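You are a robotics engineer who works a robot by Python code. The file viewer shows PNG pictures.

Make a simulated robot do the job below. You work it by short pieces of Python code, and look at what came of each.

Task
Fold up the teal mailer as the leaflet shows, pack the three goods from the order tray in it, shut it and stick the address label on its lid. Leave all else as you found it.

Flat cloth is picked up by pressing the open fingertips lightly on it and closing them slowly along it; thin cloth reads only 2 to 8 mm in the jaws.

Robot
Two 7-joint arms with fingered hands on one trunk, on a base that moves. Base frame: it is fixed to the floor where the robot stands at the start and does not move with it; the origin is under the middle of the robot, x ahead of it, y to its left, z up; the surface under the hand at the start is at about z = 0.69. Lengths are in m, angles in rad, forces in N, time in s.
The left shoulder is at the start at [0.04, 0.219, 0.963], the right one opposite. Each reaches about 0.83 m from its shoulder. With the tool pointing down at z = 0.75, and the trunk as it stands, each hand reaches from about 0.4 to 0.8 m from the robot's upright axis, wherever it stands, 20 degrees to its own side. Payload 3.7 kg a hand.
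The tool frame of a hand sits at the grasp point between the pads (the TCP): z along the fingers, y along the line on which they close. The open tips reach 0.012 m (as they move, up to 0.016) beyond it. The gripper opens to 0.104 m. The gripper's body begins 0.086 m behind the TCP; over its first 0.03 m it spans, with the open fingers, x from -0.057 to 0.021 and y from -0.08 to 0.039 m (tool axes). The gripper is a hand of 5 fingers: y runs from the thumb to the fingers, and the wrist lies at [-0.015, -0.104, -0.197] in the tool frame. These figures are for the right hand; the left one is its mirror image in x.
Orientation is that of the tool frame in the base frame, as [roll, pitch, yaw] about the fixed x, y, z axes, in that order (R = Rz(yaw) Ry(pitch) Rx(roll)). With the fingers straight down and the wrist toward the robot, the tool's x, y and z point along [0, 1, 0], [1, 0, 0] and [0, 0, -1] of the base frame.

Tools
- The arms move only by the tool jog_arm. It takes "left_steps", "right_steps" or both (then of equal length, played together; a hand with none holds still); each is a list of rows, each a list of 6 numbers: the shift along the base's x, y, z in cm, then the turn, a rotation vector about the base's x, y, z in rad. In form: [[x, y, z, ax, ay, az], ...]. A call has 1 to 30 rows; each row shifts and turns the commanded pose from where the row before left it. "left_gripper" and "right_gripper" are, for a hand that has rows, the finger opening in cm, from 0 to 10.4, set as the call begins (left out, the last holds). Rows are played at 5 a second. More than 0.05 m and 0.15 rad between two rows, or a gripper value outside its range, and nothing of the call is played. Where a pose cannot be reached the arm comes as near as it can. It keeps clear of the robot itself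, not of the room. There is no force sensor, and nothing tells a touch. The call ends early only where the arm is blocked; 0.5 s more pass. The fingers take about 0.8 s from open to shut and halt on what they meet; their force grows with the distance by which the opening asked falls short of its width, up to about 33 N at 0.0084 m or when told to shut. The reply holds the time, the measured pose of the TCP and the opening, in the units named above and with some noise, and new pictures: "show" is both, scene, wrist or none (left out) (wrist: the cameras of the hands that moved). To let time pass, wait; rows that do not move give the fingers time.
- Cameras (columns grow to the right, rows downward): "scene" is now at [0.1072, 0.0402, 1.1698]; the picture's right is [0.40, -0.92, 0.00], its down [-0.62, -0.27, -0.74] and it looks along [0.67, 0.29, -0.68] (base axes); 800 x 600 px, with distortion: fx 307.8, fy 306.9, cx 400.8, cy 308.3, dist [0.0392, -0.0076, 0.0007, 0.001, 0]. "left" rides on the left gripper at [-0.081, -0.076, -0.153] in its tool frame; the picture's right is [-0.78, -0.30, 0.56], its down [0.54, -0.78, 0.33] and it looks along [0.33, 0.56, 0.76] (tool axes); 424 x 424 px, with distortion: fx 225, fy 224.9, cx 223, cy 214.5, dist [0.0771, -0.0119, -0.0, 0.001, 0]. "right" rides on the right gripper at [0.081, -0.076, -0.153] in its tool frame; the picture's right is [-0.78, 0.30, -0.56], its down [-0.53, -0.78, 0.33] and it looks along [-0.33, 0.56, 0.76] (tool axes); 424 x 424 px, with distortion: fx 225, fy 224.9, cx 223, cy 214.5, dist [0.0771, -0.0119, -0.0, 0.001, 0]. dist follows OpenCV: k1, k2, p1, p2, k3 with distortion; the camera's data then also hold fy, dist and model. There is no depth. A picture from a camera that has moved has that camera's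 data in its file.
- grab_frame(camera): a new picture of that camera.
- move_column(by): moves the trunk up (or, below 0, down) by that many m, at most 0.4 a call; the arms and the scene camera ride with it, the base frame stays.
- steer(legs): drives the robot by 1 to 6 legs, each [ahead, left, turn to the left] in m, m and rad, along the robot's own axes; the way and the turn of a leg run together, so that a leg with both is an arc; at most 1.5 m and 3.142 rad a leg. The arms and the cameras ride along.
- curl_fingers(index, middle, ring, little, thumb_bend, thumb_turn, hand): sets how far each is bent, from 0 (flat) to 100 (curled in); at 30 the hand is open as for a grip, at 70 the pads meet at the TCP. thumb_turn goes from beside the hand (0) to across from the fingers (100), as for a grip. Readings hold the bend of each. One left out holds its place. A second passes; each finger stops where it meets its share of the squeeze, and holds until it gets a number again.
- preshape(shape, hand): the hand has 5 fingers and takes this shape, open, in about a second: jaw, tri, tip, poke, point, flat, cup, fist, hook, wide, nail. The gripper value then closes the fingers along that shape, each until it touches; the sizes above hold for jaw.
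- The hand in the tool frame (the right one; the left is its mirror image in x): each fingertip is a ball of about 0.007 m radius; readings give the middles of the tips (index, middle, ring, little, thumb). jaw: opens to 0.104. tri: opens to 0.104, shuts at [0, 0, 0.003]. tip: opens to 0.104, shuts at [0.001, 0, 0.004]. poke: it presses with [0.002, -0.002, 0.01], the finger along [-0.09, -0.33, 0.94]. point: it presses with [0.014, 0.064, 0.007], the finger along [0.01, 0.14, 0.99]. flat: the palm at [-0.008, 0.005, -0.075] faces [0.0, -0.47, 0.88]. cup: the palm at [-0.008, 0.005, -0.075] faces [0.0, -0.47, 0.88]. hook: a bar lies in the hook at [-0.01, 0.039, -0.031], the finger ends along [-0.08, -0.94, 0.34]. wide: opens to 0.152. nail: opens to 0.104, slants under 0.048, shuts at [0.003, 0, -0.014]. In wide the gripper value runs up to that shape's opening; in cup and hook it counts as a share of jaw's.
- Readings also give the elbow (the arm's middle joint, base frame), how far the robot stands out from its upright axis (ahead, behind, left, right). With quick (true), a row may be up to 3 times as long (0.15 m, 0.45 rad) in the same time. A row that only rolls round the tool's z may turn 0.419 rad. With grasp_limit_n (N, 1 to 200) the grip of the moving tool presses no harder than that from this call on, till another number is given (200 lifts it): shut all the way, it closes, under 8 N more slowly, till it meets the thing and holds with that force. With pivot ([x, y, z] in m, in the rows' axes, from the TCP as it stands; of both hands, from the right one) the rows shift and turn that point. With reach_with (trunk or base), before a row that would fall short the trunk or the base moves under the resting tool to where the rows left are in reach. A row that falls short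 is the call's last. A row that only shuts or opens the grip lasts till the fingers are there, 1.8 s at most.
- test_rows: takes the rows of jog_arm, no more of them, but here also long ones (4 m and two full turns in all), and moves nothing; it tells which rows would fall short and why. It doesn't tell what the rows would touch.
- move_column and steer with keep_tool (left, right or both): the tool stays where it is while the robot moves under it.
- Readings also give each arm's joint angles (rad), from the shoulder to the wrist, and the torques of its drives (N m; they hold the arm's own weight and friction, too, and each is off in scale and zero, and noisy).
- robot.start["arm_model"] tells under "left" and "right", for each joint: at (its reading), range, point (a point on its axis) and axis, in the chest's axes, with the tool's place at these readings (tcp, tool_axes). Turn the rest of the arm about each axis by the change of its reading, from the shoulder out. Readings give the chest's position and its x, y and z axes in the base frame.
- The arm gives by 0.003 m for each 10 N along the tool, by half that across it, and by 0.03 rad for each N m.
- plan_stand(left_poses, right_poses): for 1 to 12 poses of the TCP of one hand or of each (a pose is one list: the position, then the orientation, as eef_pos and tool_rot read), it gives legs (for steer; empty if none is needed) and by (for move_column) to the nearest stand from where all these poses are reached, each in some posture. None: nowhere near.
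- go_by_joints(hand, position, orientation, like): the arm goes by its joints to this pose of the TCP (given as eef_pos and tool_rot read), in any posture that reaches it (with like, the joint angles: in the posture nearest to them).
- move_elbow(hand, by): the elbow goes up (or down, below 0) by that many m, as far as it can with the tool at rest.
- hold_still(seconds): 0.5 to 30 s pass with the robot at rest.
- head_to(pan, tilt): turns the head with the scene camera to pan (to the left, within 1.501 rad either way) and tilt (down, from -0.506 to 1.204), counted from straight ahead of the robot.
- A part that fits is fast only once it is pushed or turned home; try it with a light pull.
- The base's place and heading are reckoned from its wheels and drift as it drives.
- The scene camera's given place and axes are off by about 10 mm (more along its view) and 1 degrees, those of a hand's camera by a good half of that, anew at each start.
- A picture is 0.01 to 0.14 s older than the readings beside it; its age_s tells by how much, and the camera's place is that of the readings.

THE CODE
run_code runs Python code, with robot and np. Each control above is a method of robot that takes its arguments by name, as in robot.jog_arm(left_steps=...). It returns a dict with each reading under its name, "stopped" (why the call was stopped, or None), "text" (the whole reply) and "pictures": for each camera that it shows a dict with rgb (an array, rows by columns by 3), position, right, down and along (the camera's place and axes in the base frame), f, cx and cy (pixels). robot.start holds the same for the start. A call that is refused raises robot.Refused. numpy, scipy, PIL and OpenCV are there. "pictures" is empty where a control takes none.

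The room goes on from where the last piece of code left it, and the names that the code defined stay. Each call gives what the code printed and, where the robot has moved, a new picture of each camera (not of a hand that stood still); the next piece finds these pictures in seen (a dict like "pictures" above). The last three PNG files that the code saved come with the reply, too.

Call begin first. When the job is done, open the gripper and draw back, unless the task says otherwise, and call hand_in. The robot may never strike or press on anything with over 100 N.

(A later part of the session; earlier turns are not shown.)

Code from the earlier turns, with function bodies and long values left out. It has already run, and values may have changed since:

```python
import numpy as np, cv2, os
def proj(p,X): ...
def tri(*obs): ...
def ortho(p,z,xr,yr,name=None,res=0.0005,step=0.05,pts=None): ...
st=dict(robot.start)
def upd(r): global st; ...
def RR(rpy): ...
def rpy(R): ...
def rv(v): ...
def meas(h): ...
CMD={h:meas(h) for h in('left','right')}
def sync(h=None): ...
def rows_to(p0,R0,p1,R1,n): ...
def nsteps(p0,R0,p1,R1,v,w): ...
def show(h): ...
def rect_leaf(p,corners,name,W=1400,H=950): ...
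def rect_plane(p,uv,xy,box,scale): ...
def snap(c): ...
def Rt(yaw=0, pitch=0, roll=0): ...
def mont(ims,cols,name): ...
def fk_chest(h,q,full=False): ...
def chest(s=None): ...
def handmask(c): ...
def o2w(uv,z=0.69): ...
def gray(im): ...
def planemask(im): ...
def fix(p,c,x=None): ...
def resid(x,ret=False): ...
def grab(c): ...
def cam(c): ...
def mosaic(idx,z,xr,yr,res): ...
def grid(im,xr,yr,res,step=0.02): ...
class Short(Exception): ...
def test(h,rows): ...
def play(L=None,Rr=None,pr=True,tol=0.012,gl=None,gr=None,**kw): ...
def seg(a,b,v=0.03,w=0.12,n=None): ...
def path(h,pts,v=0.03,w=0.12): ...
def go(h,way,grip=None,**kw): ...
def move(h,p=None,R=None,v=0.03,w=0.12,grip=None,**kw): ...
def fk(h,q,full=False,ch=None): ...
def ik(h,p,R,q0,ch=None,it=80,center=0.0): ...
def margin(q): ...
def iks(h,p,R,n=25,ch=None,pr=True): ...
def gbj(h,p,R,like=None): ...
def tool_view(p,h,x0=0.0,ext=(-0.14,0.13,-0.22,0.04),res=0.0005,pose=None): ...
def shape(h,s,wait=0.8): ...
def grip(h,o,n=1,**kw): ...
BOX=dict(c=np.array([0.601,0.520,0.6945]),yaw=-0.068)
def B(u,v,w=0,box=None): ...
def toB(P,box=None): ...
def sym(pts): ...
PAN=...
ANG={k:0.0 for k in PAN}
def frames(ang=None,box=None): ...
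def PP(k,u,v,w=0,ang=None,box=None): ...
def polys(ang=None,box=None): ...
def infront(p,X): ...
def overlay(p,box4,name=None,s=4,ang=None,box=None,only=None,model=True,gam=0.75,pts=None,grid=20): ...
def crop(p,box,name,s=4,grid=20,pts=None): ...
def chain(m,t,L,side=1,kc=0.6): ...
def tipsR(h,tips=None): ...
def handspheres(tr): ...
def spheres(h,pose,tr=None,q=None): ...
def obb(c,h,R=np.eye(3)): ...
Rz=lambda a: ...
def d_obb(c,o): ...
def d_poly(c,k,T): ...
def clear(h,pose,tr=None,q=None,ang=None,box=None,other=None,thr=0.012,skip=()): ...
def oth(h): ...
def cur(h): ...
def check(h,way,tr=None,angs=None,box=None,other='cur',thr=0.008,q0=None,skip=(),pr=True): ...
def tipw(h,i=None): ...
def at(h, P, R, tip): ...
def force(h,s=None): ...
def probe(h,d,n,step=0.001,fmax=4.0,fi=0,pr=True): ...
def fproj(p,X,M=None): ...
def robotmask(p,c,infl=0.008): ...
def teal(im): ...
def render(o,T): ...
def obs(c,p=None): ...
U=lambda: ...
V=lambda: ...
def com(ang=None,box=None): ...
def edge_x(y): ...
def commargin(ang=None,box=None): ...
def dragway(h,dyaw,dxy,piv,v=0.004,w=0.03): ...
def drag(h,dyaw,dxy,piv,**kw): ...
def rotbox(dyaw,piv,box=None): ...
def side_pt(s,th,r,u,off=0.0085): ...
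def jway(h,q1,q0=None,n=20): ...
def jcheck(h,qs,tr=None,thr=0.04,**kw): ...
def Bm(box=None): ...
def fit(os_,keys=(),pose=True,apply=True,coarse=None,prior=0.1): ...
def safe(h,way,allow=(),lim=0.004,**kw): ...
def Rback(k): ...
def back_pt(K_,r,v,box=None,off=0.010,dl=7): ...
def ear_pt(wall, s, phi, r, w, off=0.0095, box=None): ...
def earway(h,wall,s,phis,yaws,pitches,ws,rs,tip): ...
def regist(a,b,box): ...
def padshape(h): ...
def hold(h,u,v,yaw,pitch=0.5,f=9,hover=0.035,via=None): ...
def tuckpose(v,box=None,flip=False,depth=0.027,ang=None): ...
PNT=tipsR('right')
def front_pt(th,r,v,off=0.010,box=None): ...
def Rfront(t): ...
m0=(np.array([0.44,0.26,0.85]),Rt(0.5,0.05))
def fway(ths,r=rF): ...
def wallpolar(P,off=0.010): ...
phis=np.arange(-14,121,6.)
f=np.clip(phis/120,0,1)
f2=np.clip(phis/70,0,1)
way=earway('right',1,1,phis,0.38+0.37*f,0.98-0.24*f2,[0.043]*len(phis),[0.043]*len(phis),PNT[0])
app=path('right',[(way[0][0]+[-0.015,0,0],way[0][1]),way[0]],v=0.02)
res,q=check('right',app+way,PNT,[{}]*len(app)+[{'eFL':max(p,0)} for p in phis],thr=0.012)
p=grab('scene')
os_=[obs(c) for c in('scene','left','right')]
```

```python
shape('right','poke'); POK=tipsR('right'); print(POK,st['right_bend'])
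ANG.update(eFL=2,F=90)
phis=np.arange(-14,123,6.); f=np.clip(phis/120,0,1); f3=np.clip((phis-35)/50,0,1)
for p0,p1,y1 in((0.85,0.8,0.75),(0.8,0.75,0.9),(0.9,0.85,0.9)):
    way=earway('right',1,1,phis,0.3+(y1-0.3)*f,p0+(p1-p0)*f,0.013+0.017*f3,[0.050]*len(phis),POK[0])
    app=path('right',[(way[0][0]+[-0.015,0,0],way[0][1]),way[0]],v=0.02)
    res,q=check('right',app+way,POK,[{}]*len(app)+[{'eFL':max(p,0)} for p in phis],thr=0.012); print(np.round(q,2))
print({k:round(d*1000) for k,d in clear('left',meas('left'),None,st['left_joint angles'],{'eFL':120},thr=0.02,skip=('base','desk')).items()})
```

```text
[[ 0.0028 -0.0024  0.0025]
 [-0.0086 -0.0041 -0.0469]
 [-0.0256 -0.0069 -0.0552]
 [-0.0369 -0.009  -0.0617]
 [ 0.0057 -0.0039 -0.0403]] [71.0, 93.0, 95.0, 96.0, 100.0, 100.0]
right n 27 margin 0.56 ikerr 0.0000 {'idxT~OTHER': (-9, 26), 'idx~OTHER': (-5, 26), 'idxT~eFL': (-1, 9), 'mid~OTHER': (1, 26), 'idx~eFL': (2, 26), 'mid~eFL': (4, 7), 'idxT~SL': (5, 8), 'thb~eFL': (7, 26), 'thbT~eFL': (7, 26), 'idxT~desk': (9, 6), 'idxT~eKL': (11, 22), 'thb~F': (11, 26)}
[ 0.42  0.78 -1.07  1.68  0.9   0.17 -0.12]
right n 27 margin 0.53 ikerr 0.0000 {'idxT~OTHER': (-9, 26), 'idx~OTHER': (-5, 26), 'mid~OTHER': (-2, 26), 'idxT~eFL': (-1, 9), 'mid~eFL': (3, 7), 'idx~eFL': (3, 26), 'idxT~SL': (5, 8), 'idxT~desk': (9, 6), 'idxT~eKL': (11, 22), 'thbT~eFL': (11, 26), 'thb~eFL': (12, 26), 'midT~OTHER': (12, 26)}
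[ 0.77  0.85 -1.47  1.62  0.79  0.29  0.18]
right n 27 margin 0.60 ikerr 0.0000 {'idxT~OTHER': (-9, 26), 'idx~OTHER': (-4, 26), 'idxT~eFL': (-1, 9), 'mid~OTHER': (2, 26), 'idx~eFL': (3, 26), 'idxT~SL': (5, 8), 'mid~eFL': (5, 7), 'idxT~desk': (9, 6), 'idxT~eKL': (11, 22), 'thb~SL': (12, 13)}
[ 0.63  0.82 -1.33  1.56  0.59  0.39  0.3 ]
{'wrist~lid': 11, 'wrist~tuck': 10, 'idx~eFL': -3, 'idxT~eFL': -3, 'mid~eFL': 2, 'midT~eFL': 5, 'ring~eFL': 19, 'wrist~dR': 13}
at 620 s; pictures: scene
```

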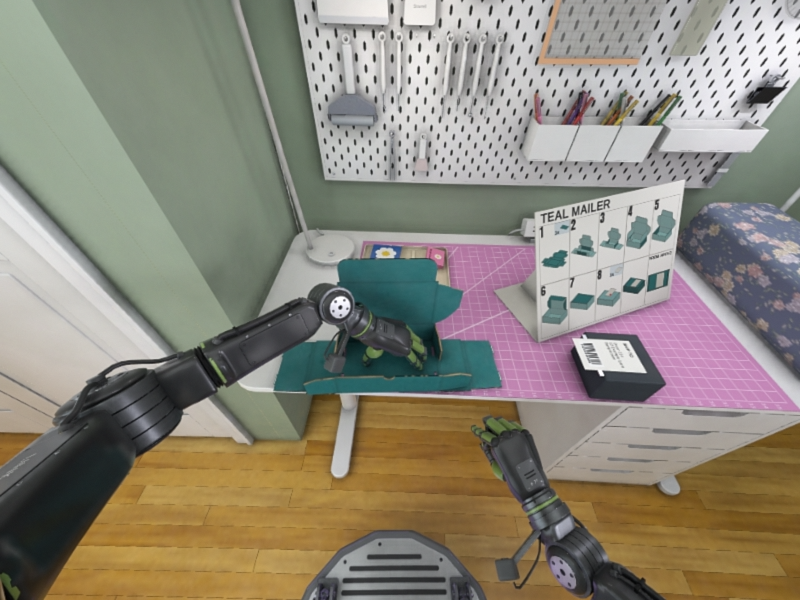

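```python
def jawhold(h,u,v,f=13,dy=0.0,roll=0.1,up=0.018):
    s=1 if h=='left' else -1
    R=Rt(s*(-1.57+dy)+BOX['yaw']-np.pi,0,s*roll); P=B(u,v,0.0105)
    c=CMD[h][0].copy(); c[2]=max(c[2],P[2]+up)
    go(h,safe(h,path(h,[(c,CMD[h][1]),(P+[0,0,up],R),(P+[0,0,0.004],R)],v=0.012),allow=('T~base','T~desk')),pr=False)
    df=probe(h,[0,0,-1],16,fmax=f,pr=False); print('hold',np.round(df,1),np.round(toB(tipw(h))[[0,1,4]]*1000,1).tolist())
jawhold('left',0.003,-0.018)
way=earway('right',1,1,phis,0.3+0.55*f,0.88-0.05*f,0.013+0.017*f3,[0.050]*len(phis),POK[0])
app=path('right',[(way[0][0]+[-0.015,0,0],way[0][1]),way[0]],v=0.02)
res,q=check('right',app+way,POK,[{}]*len(app)+[{'eFL':max(p,0)} for p in phis],thr=0.012); print(np.round(q,2))
go('right',app); f0=force('right'); l0=force('left')
for i0,i1 in((0,5),(5,8),(8,11)):
    go('right',way[i0:i1],pr=False); print(phis[i1-1],np.round(toB(tipw('right',0))*1000,1),np.round(toB(ear_pt(1,1,phis[i1-1],0.05,0.013))*1000,1),st['right_fingertips'][0],np.round(force('right')-f0,1),np.round(force('left')-l0,1))
    if np.linalg.norm((force('left')-l0)[:2])>3.5: break
p=grab('scene'); overlay(p,(340,300,540,460),'a.png',5,ang={'eFL':phis[i1-1]},pts=tipw('right'))
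```

```text
left n 8 margin 0.78 ikerr 0.0000 {'midT~base': (-1, 0), 'idxT~base': (-1, 0), 'thbT~base': (-1, 0), 'midT~desk': (3, 0), 'idxT~desk': (3, 0), 'thbT~desk': (3, 0), 'ringT~base': (4, 0), 'wrist~tuck': (8, 2)}
hold [  2.3  -0.9 -14.5] [[8.4, 40.8, 8.1], [-9.1, 41.0, 8.0], [2.2, -76.3, 7.3]]
right n 27 margin 0.59 ikerr 0.0000 {'idxT~eFL': (-1, 9), 'idx~eFL': (3, 26), 'mid~eFL': (4, 7), 'idxT~SL': (5, 8), 'idxT~desk': (9, 6), 'thb~eFL': (10, 26), 'thbT~eFL': (10, 26), 'idxT~eKL': (11, 22)}
[ 0.59  0.81 -1.28  1.6   0.69  0.32  0.17]
right t 637.7 pos [0.5023 0.3901 0.7114] err mm [ 0.6  1.1 -0. ] rot err [ 0.003 -0.002 -0.003] open 0.0001 q [-0.375, 0.408, -0.312, 1.901, 0.768, 0.134, -0.515]
10.0 [ 63.4 154.   14. ] [ 65.9 155.4  13. ] [0.0026, 0.0001, 0.0025] [-1.6 -1.5  1. ] [-2.2  3.  -0.4]
at 640 s; pictures: scene, right, left, a.png
```

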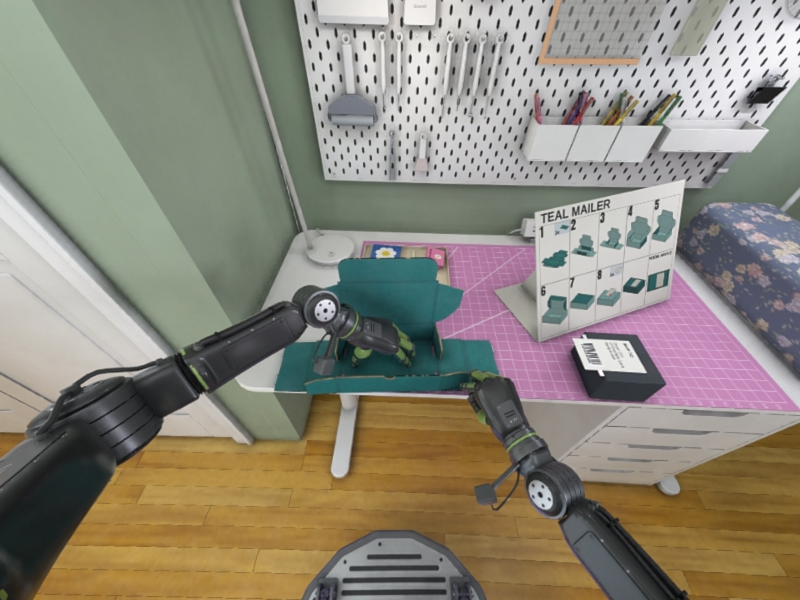

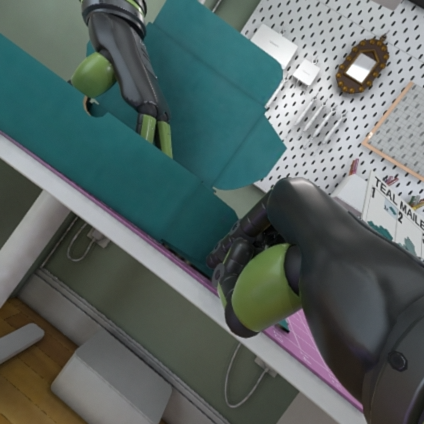

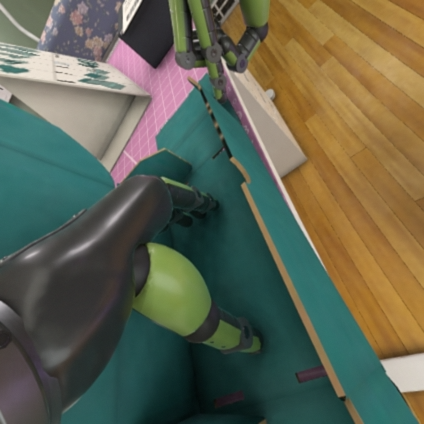

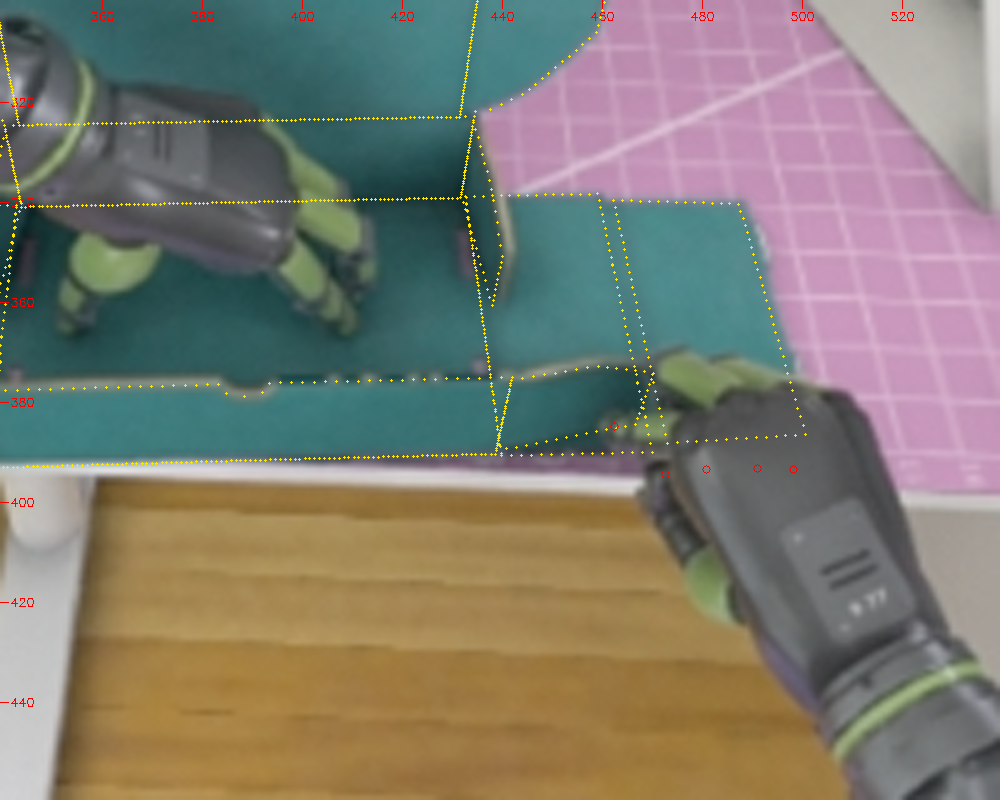

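```python
f0=force('right'); l0=force('left')
for i0,i1 in((5,7),(7,10)):
    go('right',way[i0:i1],pr=False); print(phis[i1-1],np.round(toB(tipw('right',0))*1000,1),np.round(toB(ear_pt(1,1,phis[i1-1],0.05,0.013))*1000,1),st['right_fingertips'][0],np.round(force('right')-f0,1),np.round(force('left')-l0,1))
p=grab('scene'); overlay(p,(340,300,540,460),'a.png',5,ang={'eFL':phis[i1-1]},pts=tipw('right'))
```

```text
22.0 [ 53.1 155.2  14.2] [ 55.3 154.4  13. ] [0.0018, 0.0007, 0.0021] [-0.  -1.4  1.6] [-1.   2.3  2.3]
40.0 [ 36.2 146.8  16. ] [ 40.3 148.9  13. ] [0.0026, 0.0003, 0.0028] [ 2.9 -2.3  1.1] [-0.3  1.2  0.8]
at 644 s; pictures: scene, right, a.png
```

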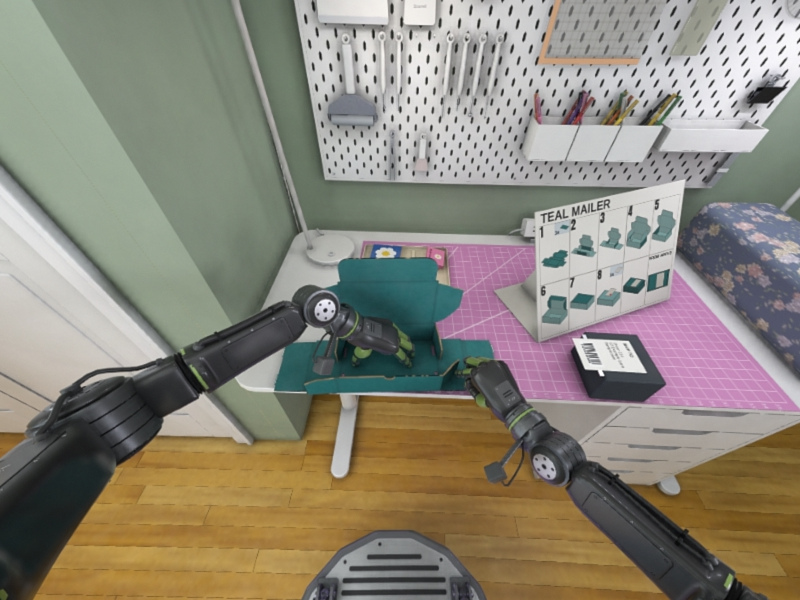

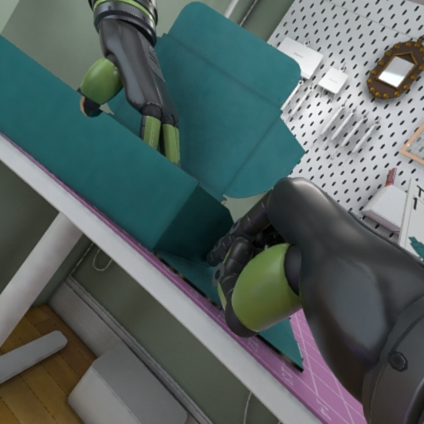

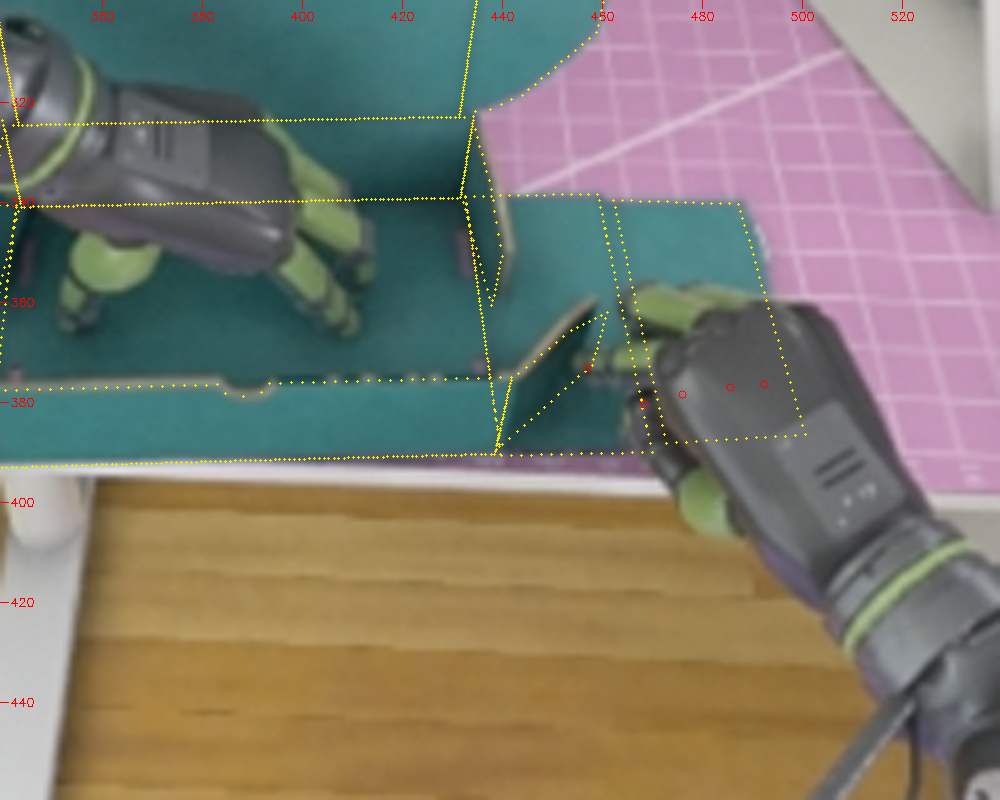

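```python
go('right',way[10:17],pr=False); print(phis[16],np.round(toB(tipw('right',0))*1000,1),np.round(force('right')-f0,1),np.round(force('left')-l0,1))
go('right',way[17:],pr=False); print(phis[-1],np.round(toB(tipw('right',0))*1000,1),np.round(force('right')-f0,1),np.round(force('left')-l0,1))
p=grab('scene'); overlay(p,(340,300,540,460),'a.png',5,ang={'eFL':phis[-1]},pts=tipw('right'))
go('right',way[12:-1][::-1],pr=False)
ANG['eFL']=83
p=grab('scene'); overlay(p,(340,300,540,460),'b.png',5,pts=tipw('right'))
```

```text
82.0 [ 14.2 118.6  32.2] [ 1.7 -5.6  3.5] [ 0.6  0.6 -0.5]
118.0 [11.9 84.7 31.2] [ 8.  -2.9  2.2] [ 1.1  1.1 -0.5]
at 655 s; pictures: scene, right, a.png, b.png
```

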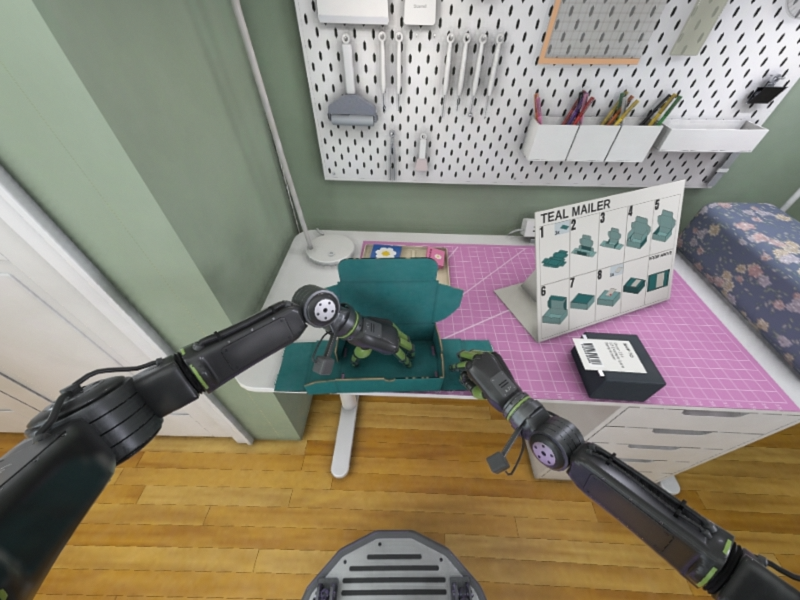

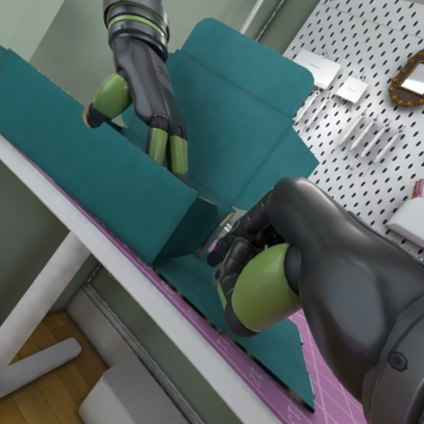

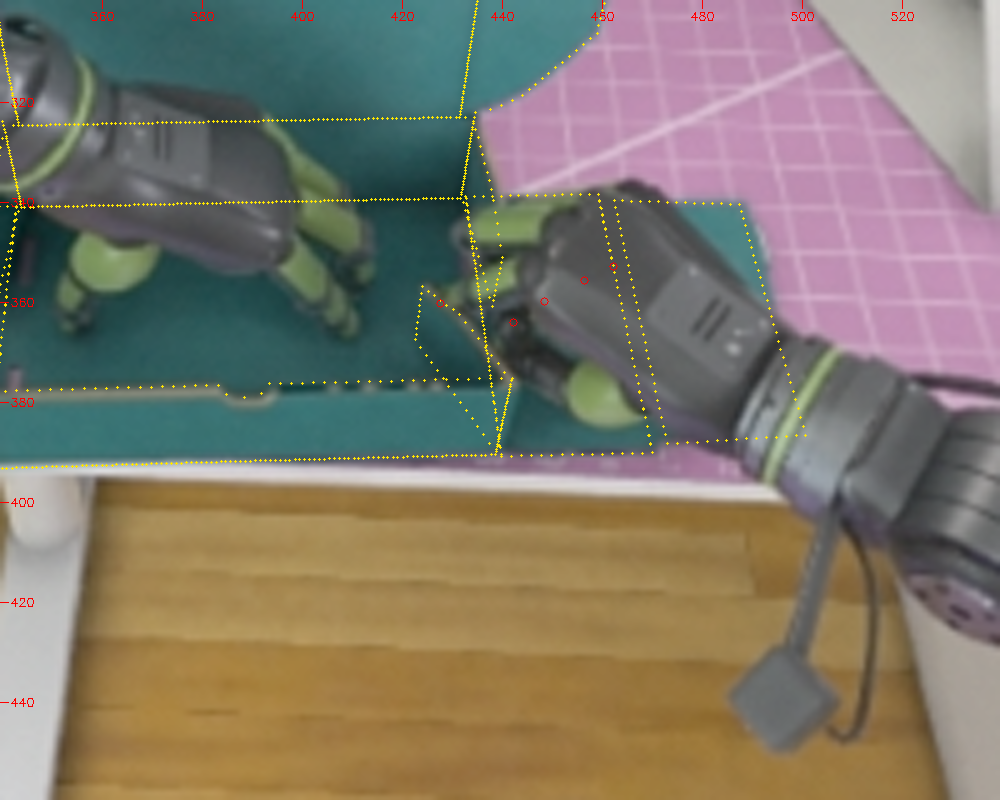

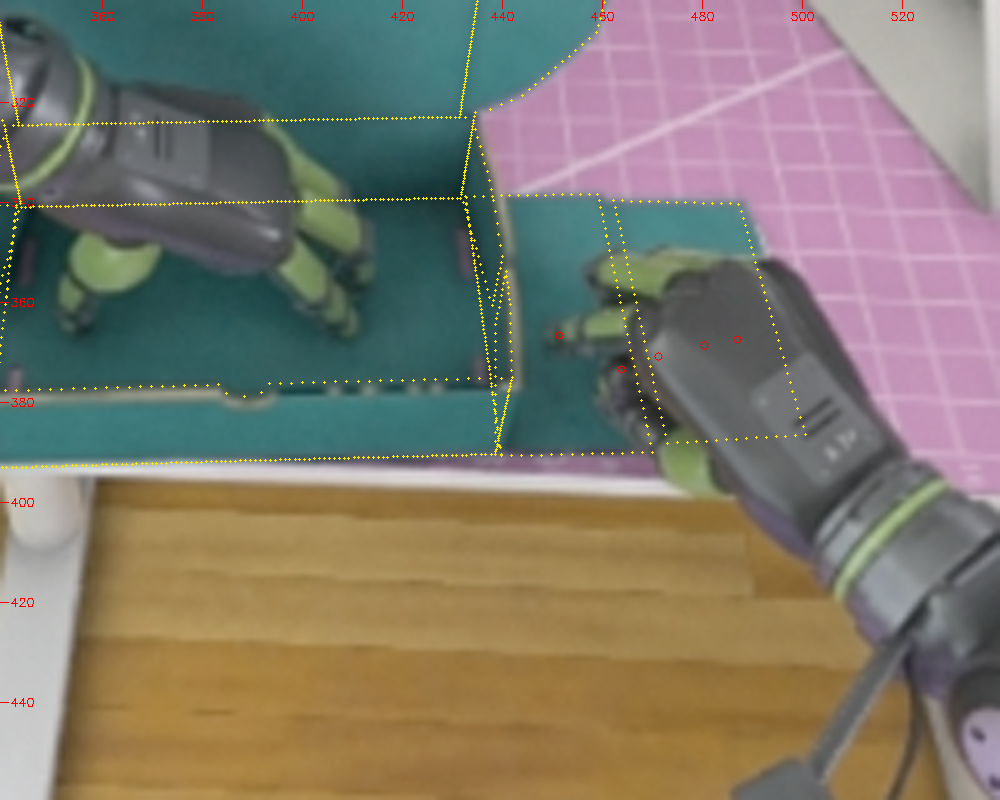

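```python
ANG.update(eFL=84,F=86,eKL=81)
w=path('right',[(CMD['right'][0]+[-0.02,-0.03,0.02],CMD['right'][1]),(np.array([0.42,0.31,0.75]),Rt(0.45,0.95))],v=0.02)
go('right',safe('right',w))
move('left',CMD['left'][0]+[0,0,0.018],v=0.006)
ycur=BOX['yaw']
R=Rt(-1.57-0.078,0,0.0); P=B(0.02,0.0,0.022)
go('left',safe('left',path('left',[(B(0.01,0,0.022),Rt(-1.57-0.05,0,0.08))],v=0.01),allow=('wrist~',)))
for k,d in sorted(clear('left',(B(0.045,0,0.022),R),None,None,thr=0.02).items(),key=lambda x:x[1]): print(k,round(d*1000,1))
```

```text
right n 10 margin 0.50 ikerr 0.0000 {}
right t 660.1 pos [0.4198 0.3118 0.7489] err mm [-0.2  1.8 -1.1] rot err [ 0.003  0.003 -0.003] open 0.0001 q [-0.567, 1.051, -0.433, 2.009, 0.935, 0.632, -0.319]
left t 661.5 pos [0.5891 0.5598 0.7137] err mm [1.  1.  0.2] rot err [ 0.003 -0.006  0.   ] open 0.1013 q [0.916, 0.463, -1.173, 1.417, 1.379, -1.005, -0.846]
left n 2 margin 0.82 ikerr 0.0000 {'idxT~base': (8, 0)}
left t 662.5 pos [0.5793 0.5401 0.7174] err mm [-1.5 -0.9  0.4] rot err [ 0.007 -0.006  0.006] open 0.1019 q [0.929, 0.424, -1.183, 1.415, 1.377, -1.03, -0.824]
idxT~F 5.2
idx~F 6.2
midT~base 9.3
idxT~base 10.0
thbT~base 12.0
ringT~base 13.6
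midT~desk 13.8
idxT~desk 14.5
thb~F 15.6
thbT~desk 16.5
ringT~desk 18.1
thbT~F 18.6
at 663 s; pictures: scene, right, left
```

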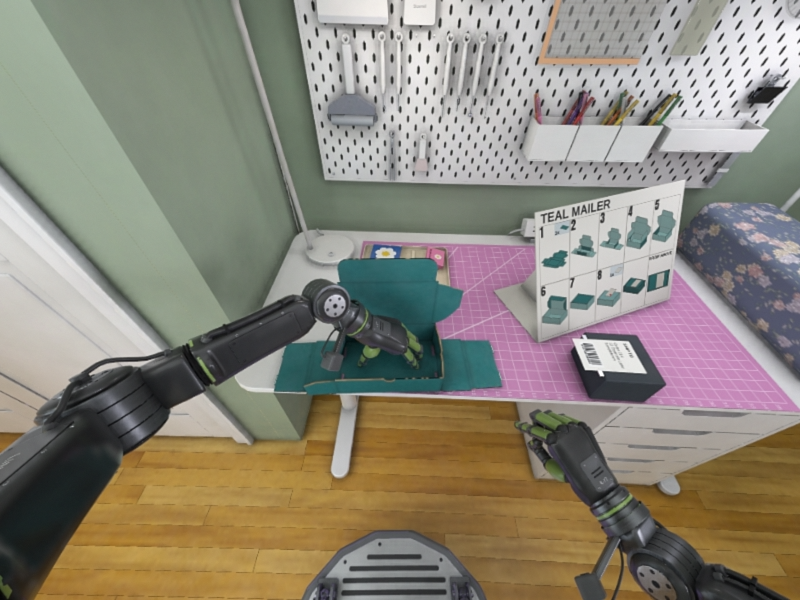

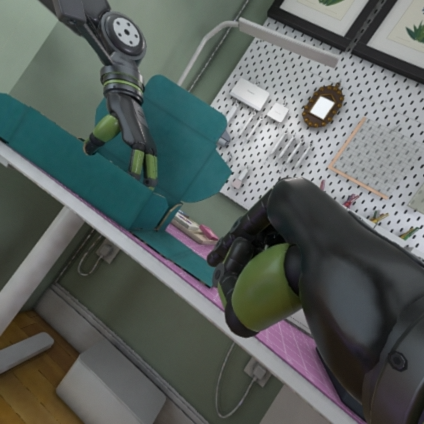

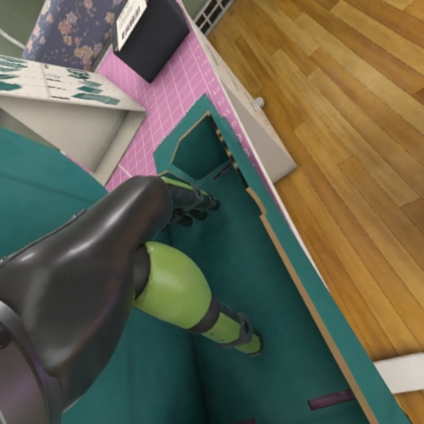

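```python
TB=dict(c=np.array([0.554,0.541,0.695]),yaw=np.pi-0.078)
R=Rt(-1.57-0.028,0,0.0)
go('left',path('left',[(B(0.035,0,0.020),R),(B(0.0577,0,0.020,TB),R)],v=0.005))
move('left',B(0.02,0,0.024,TB),Rt(-1.57-0.078,0,0.08),v=0.008)
BOX.update(TB)
os_=[obs(c) for c in('scene','right')]; fit(os_[:1],['K'],coarse=True)
overlay(os_[0]['p'],(260,240,540,440),'a.png',3.8); overlay(os_[1]['p'],(0,0,424,424),'b.png',2.2); print(commargin())
for s in(1,-1): P=B(0.065,s*0.2385); print(s,'overhang',edge_x(P[1])-P[0])
```

```text
left t 666.6 pos [0.496  0.5441 0.7153] err mm [-0.5 -1.4  0.3] rot err [0.004 0.003 0.   ] open 0.1019 q [0.833, 0.536, -1.208, 1.716, 1.288, -1.038, -0.585]
left t 668.5 pos [0.5343 0.542  0.7219] err mm [ 0.2 -0.6  2.9] rot err [ 0.001 -0.005  0.004] open 0.1019 q [0.874, 0.497, -1.194, 1.613, 1.309, -1.028, -0.721]
fit 3149->3078 c [0.5514 0.54   0.695 ] yaw 3.077 {'K': 91.9}
0.04822641539583339
1 overhang 0.03234548660360742
-1 overhang 0.03881046418874301
at 669 s; pictures: scene, left, a.png, b.png
```

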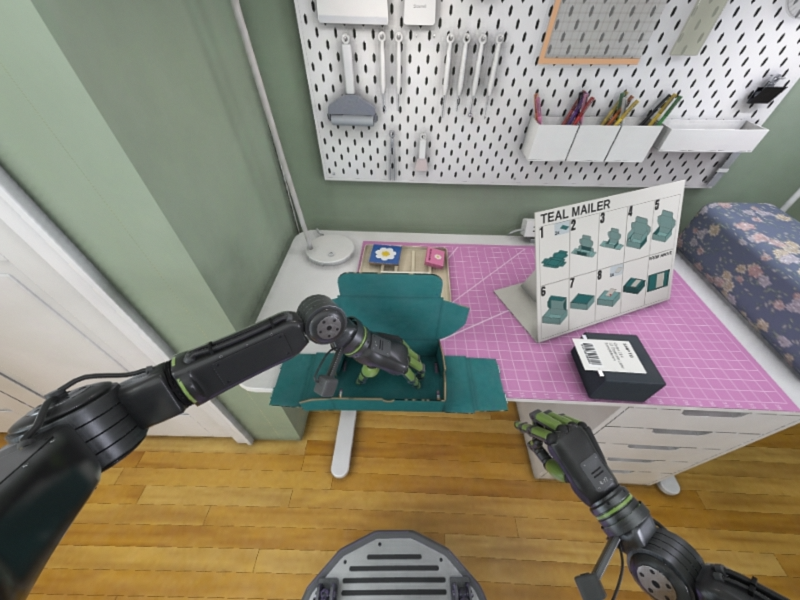

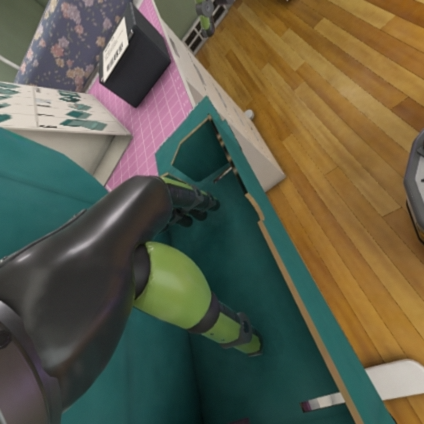

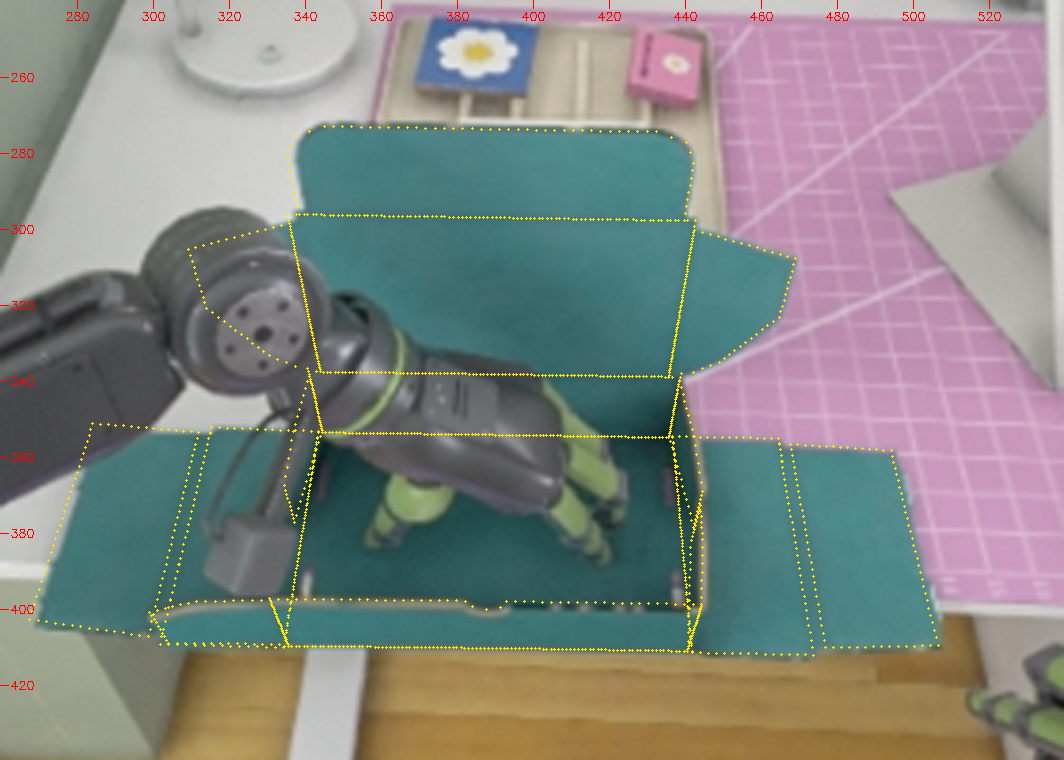

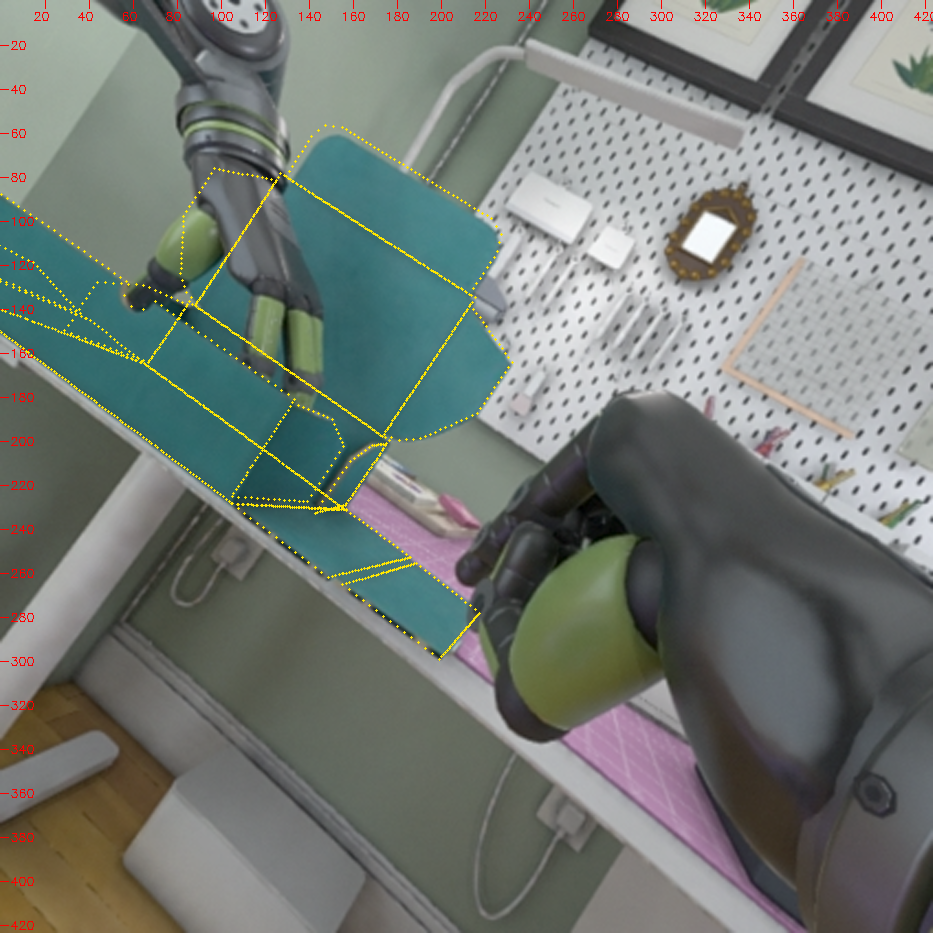

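```python
w=path('left',[(B(0.03,0,0.11),CMD['left'][1]),(B(0.07,-0.12,0.17),Rt(-1.3,0,0.05)),(np.array([0.47,0.80,0.86]),Rt(-0.6,0.05))],v=0.025)
go('left',safe('left',w))
shape('left','poke'); shape('right','jaw')
midL=(np.array([0.40,0.79,0.74]),Rt(-0.55,0.98))
qmL,e=ik('left',*midL,[-0.5,1.0,-0.45,2.0,0.9,0.6,-0.3],center=0.1); print(np.round(qmL,2),e,margin(qmL))
jcheck('left',jway('left',qmL),thr=0.08)
qd,e=ik('right',*m0,[1.16,1.58,-1.42,2.37,1.15,-0.73,0.38]); print(np.round(qd,2),e)
jcheck('right',jway('right',qd),thr=0.08)
os_=[obs(c) for c in('scene','left','right')]; fit(os_,['F','K','SR','IR'],coarse=False)
overlay(os_[0]['p'],(260,240,540,440),'a.png',3.8); overlay(os_[1]['p'],(124,0,424,300),'b.png',3.2)
```

```text
left n 16 margin 0.15 ikerr 0.0000 {}
left t 672.9 pos [0.4732 0.8008 0.8612] err mm [3.2 0.8 1.2] rot err [-0.    -0.002 -0.002] open 0.1019 q [0.698, 1.567, -0.906, 2.365, 1.182, -0.763, 0.372]
[-0.43  1.27 -0.84  1.94  1.06  1.03 -0.38] 2.581102947063395e-16 0.5756405095629868
{'idxT~eFR': (39, 11), 'idx~eFR': (51, 11), 'idxT~IR': (65, 13), 'idxT~SR': (69, 13), 'idxT~TR': (70, 13), 'mid~eFR': (71, 12), 'thb~eFR': (74, 11), 'thbT~eFR': (76, 11), 'midT~eFR': (76, 11), 'idx~IR': (77, 13)}
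[[0.47, 0.79, 0.85], [0.48, 0.76, 0.82], [0.48, 0.74, 0.79], [0.46, 0.74, 0.77], [0.43, 0.76, 0.75]]
[ 1.16  1.58 -1.42  2.36  1.15 -0.73  0.37] 1.812641714732953e-07
{'thbT~IL': (55, 3), 'thbT~TL': (60, 4), 'thbT~SL': (61, 4), 'idxT~eFL': (63, 6), 'idxT~F': (66, 5), 'midT~eFL': (67, 6), 'thb~IL': (70, 3), 'ringT~dL': (73, 10), 'litT~dL': (74, 10), 'midT~F': (76, 5)}
[[0.43, 0.33, 0.76], [0.46, 0.37, 0.78], [0.46, 0.37, 0.79], [0.46, 0.34, 0.81], [0.45, 0.3, 0.83]]
fit 6820->6234 c [0.5525 0.5384 0.695 ] yaw 3.069 {'F': 81.8, 'K': 91.6, 'SR': 0.4, 'IR': 3.8}
at 679 s; pictures: scene, right, left, a.png, b.png
```

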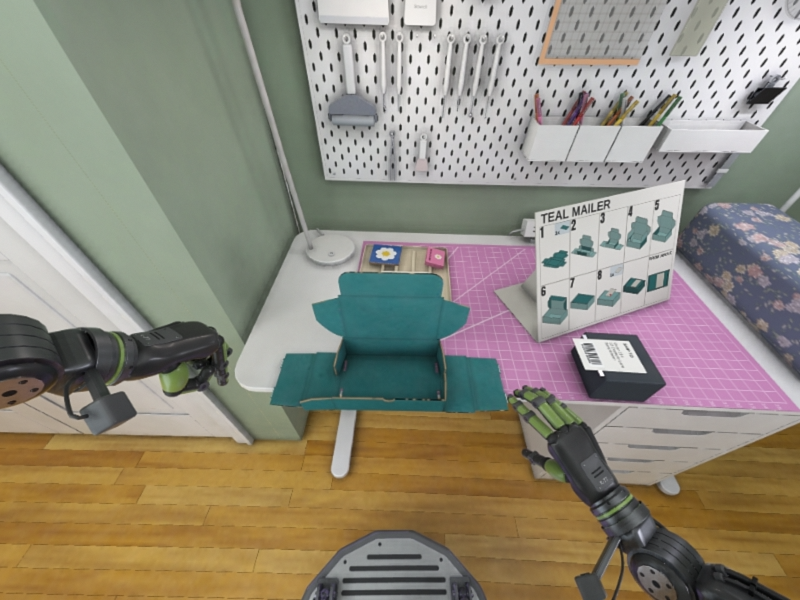

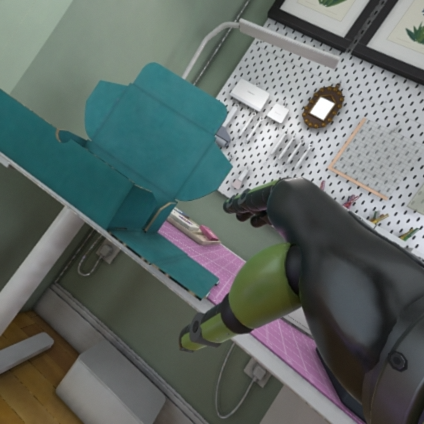

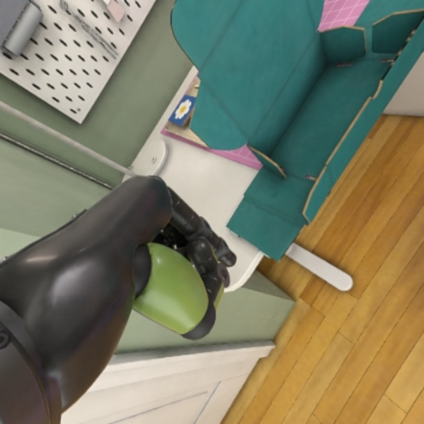

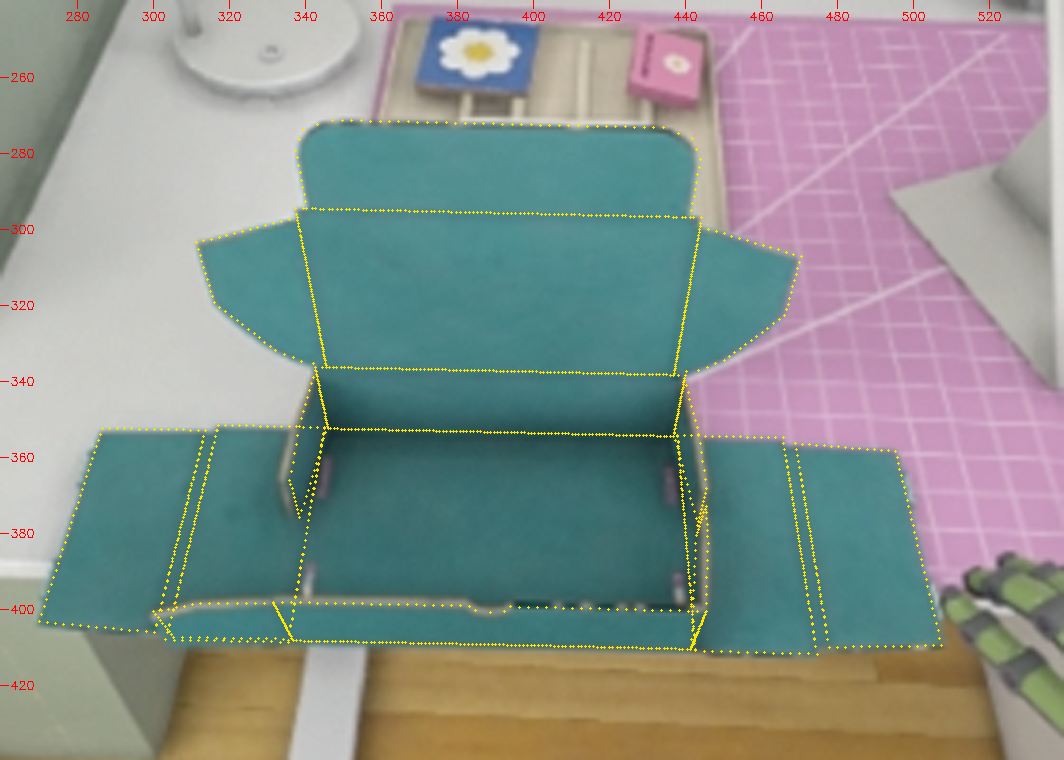

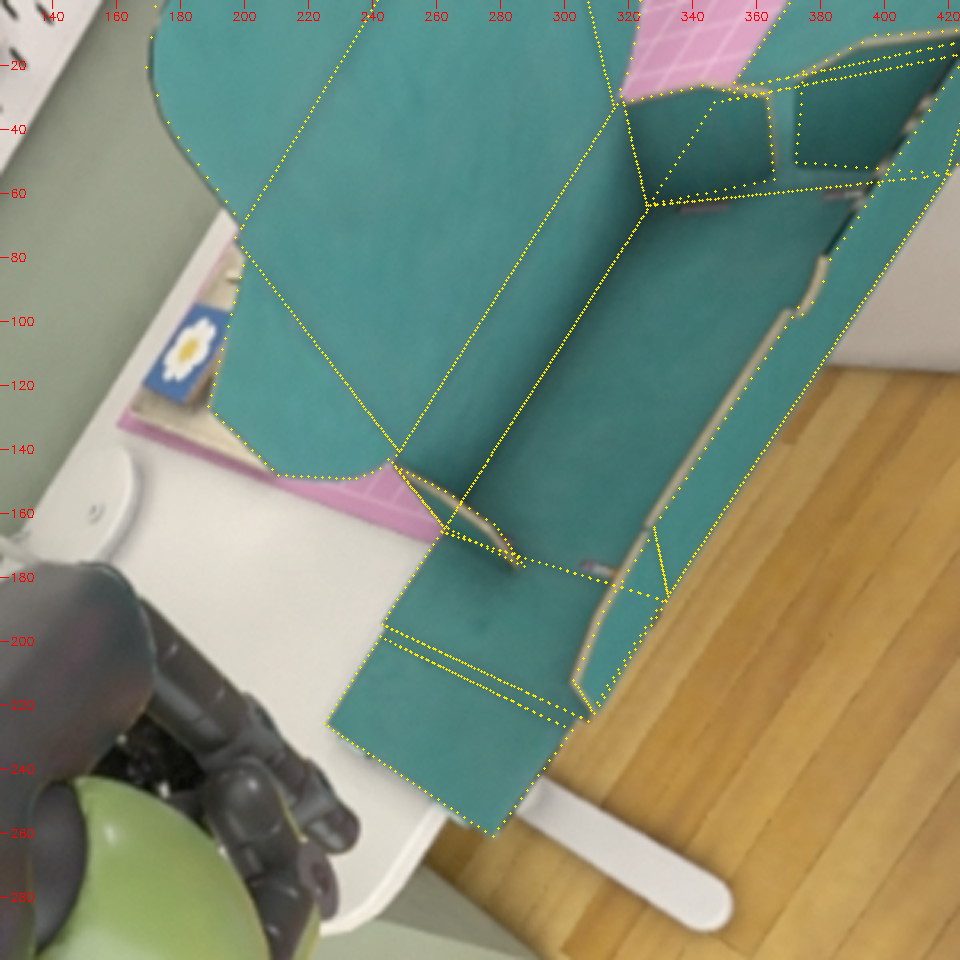

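```python
ANG.update(eKR=79,eKL=80,F=84)
gbj('right',*m0,like=qd)
midL=(np.array([0.39,0.81,0.75]),Rt(-0.55,0.98)); qmL,e=ik('left',*midL,qmL,center=0.1); jcheck('left',jway('left',qmL),thr=0.08)
gbj('left',*midL,like=qmL)
grip('right',10.4,2)
RH=Rt(1.57+BOX['yaw']-np.pi,0,-0.1)
w=path('right',[(B(0.07,0.14,0.18),Rt(1.2,0,-0.05)),(B(0.03,0.02,0.12),RH),(B(0.003,0.018,0.04),RH)],v=0.025)
go('right',safe('right',w))
jawhold('right',0.003,0.018)
yb=BOX['yaw']-np.pi
wayL=earway('left',1,-1,phis,yb-(0.32+0.55*f),0.88-0.05*f,0.013+0.017*f3,[0.050]*len(phis),POK[0])
app=path('left',[(wayL[0][0]+[-0.02,0,0],wayL[0][1]),wayL[0]],v=0.02)
res,q=check('left',app+wayL,POK,[{}]*len(app)+[{'eFR':max(p,0)} for p in phis],thr=0.012); print(np.round(q,2))
go('left',safe('left',app,allow=('~eFR',)))
p=grab('left'); overlay(p,(150,100,424,374),'a.png',3.5,pts=tipw('left'))
```

```text
right t 684.4 pos [0.4411 0.2606 0.8495] err mm [ 1.1  0.6 -0.5] rot err [0.001 0.002 0.001] open 0.0976 q [0.862, 1.587, -1.124, 2.36, 1.155, -0.712, 0.367]
{'idxT~eFR': (51, 10), 'idx~eFR': (63, 10), 'idxT~IR': (78, 12)}
[[0.47, 0.79, 0.85], [0.48, 0.76, 0.82], [0.47, 0.75, 0.79], [0.45, 0.76, 0.77], [0.42, 0.78, 0.75]]
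left t 687.8 pos [0.3897 0.8106 0.7498] err mm [-0.3  0.6 -0.2] rot err [ 0.001 -0.     0.003] open 0.0 q [-0.267, 1.381, -1.087, 1.948, 1.114, 1.164, -0.391]
right n 16 margin 0.16 ikerr 0.0000 {}
right t 694.2 pos [0.5476 0.5203 0.7349] err mm [-0.6 -0.3 -0.1] rot err [ 0.002 -0.002 -0.004] open 0.0976 q [0.958, 0.506, -1.272, 1.616, 1.321, -0.965, -0.637]
right n 4 margin 0.88 ikerr 0.0000 {'idxT~base': (2, 3), 'midT~base': (3, 3), 'thbT~base': (4, 3), 'idxT~desk': (6, 3), 'midT~desk': (7, 3)}
hold [ -0.4   2.7 -13.1] [[8.4, -41.2, 8.3], [-8.5, -41.1, 9.4], [3.3, 76.0, 8.3]]
left n 31 margin 0.51 ikerr 0.0000 {'idxT~eFR': (-2, 11), 'idx~eFR': (2, 11), 'mid~eFR': (3, 11), 'idxT~SR': (4, 12)}
[ 0.54  0.94 -1.32  1.72  0.86  0.39  0.  ]
left n 8 margin 0.51 ikerr 0.0000 {'idxT~eFR': (7, 7)}
left t 708.6 pos [0.4783 0.6975 0.7098] err mm [ 0.4 -0.2 -1.6] rot err [-0.003 -0.004 -0.001] open 0.0 q [-0.101, 0.927, -0.967, 1.951, 1.525, 0.754, -0.93]
at 709 s; pictures: scene, right, left, a.png
```

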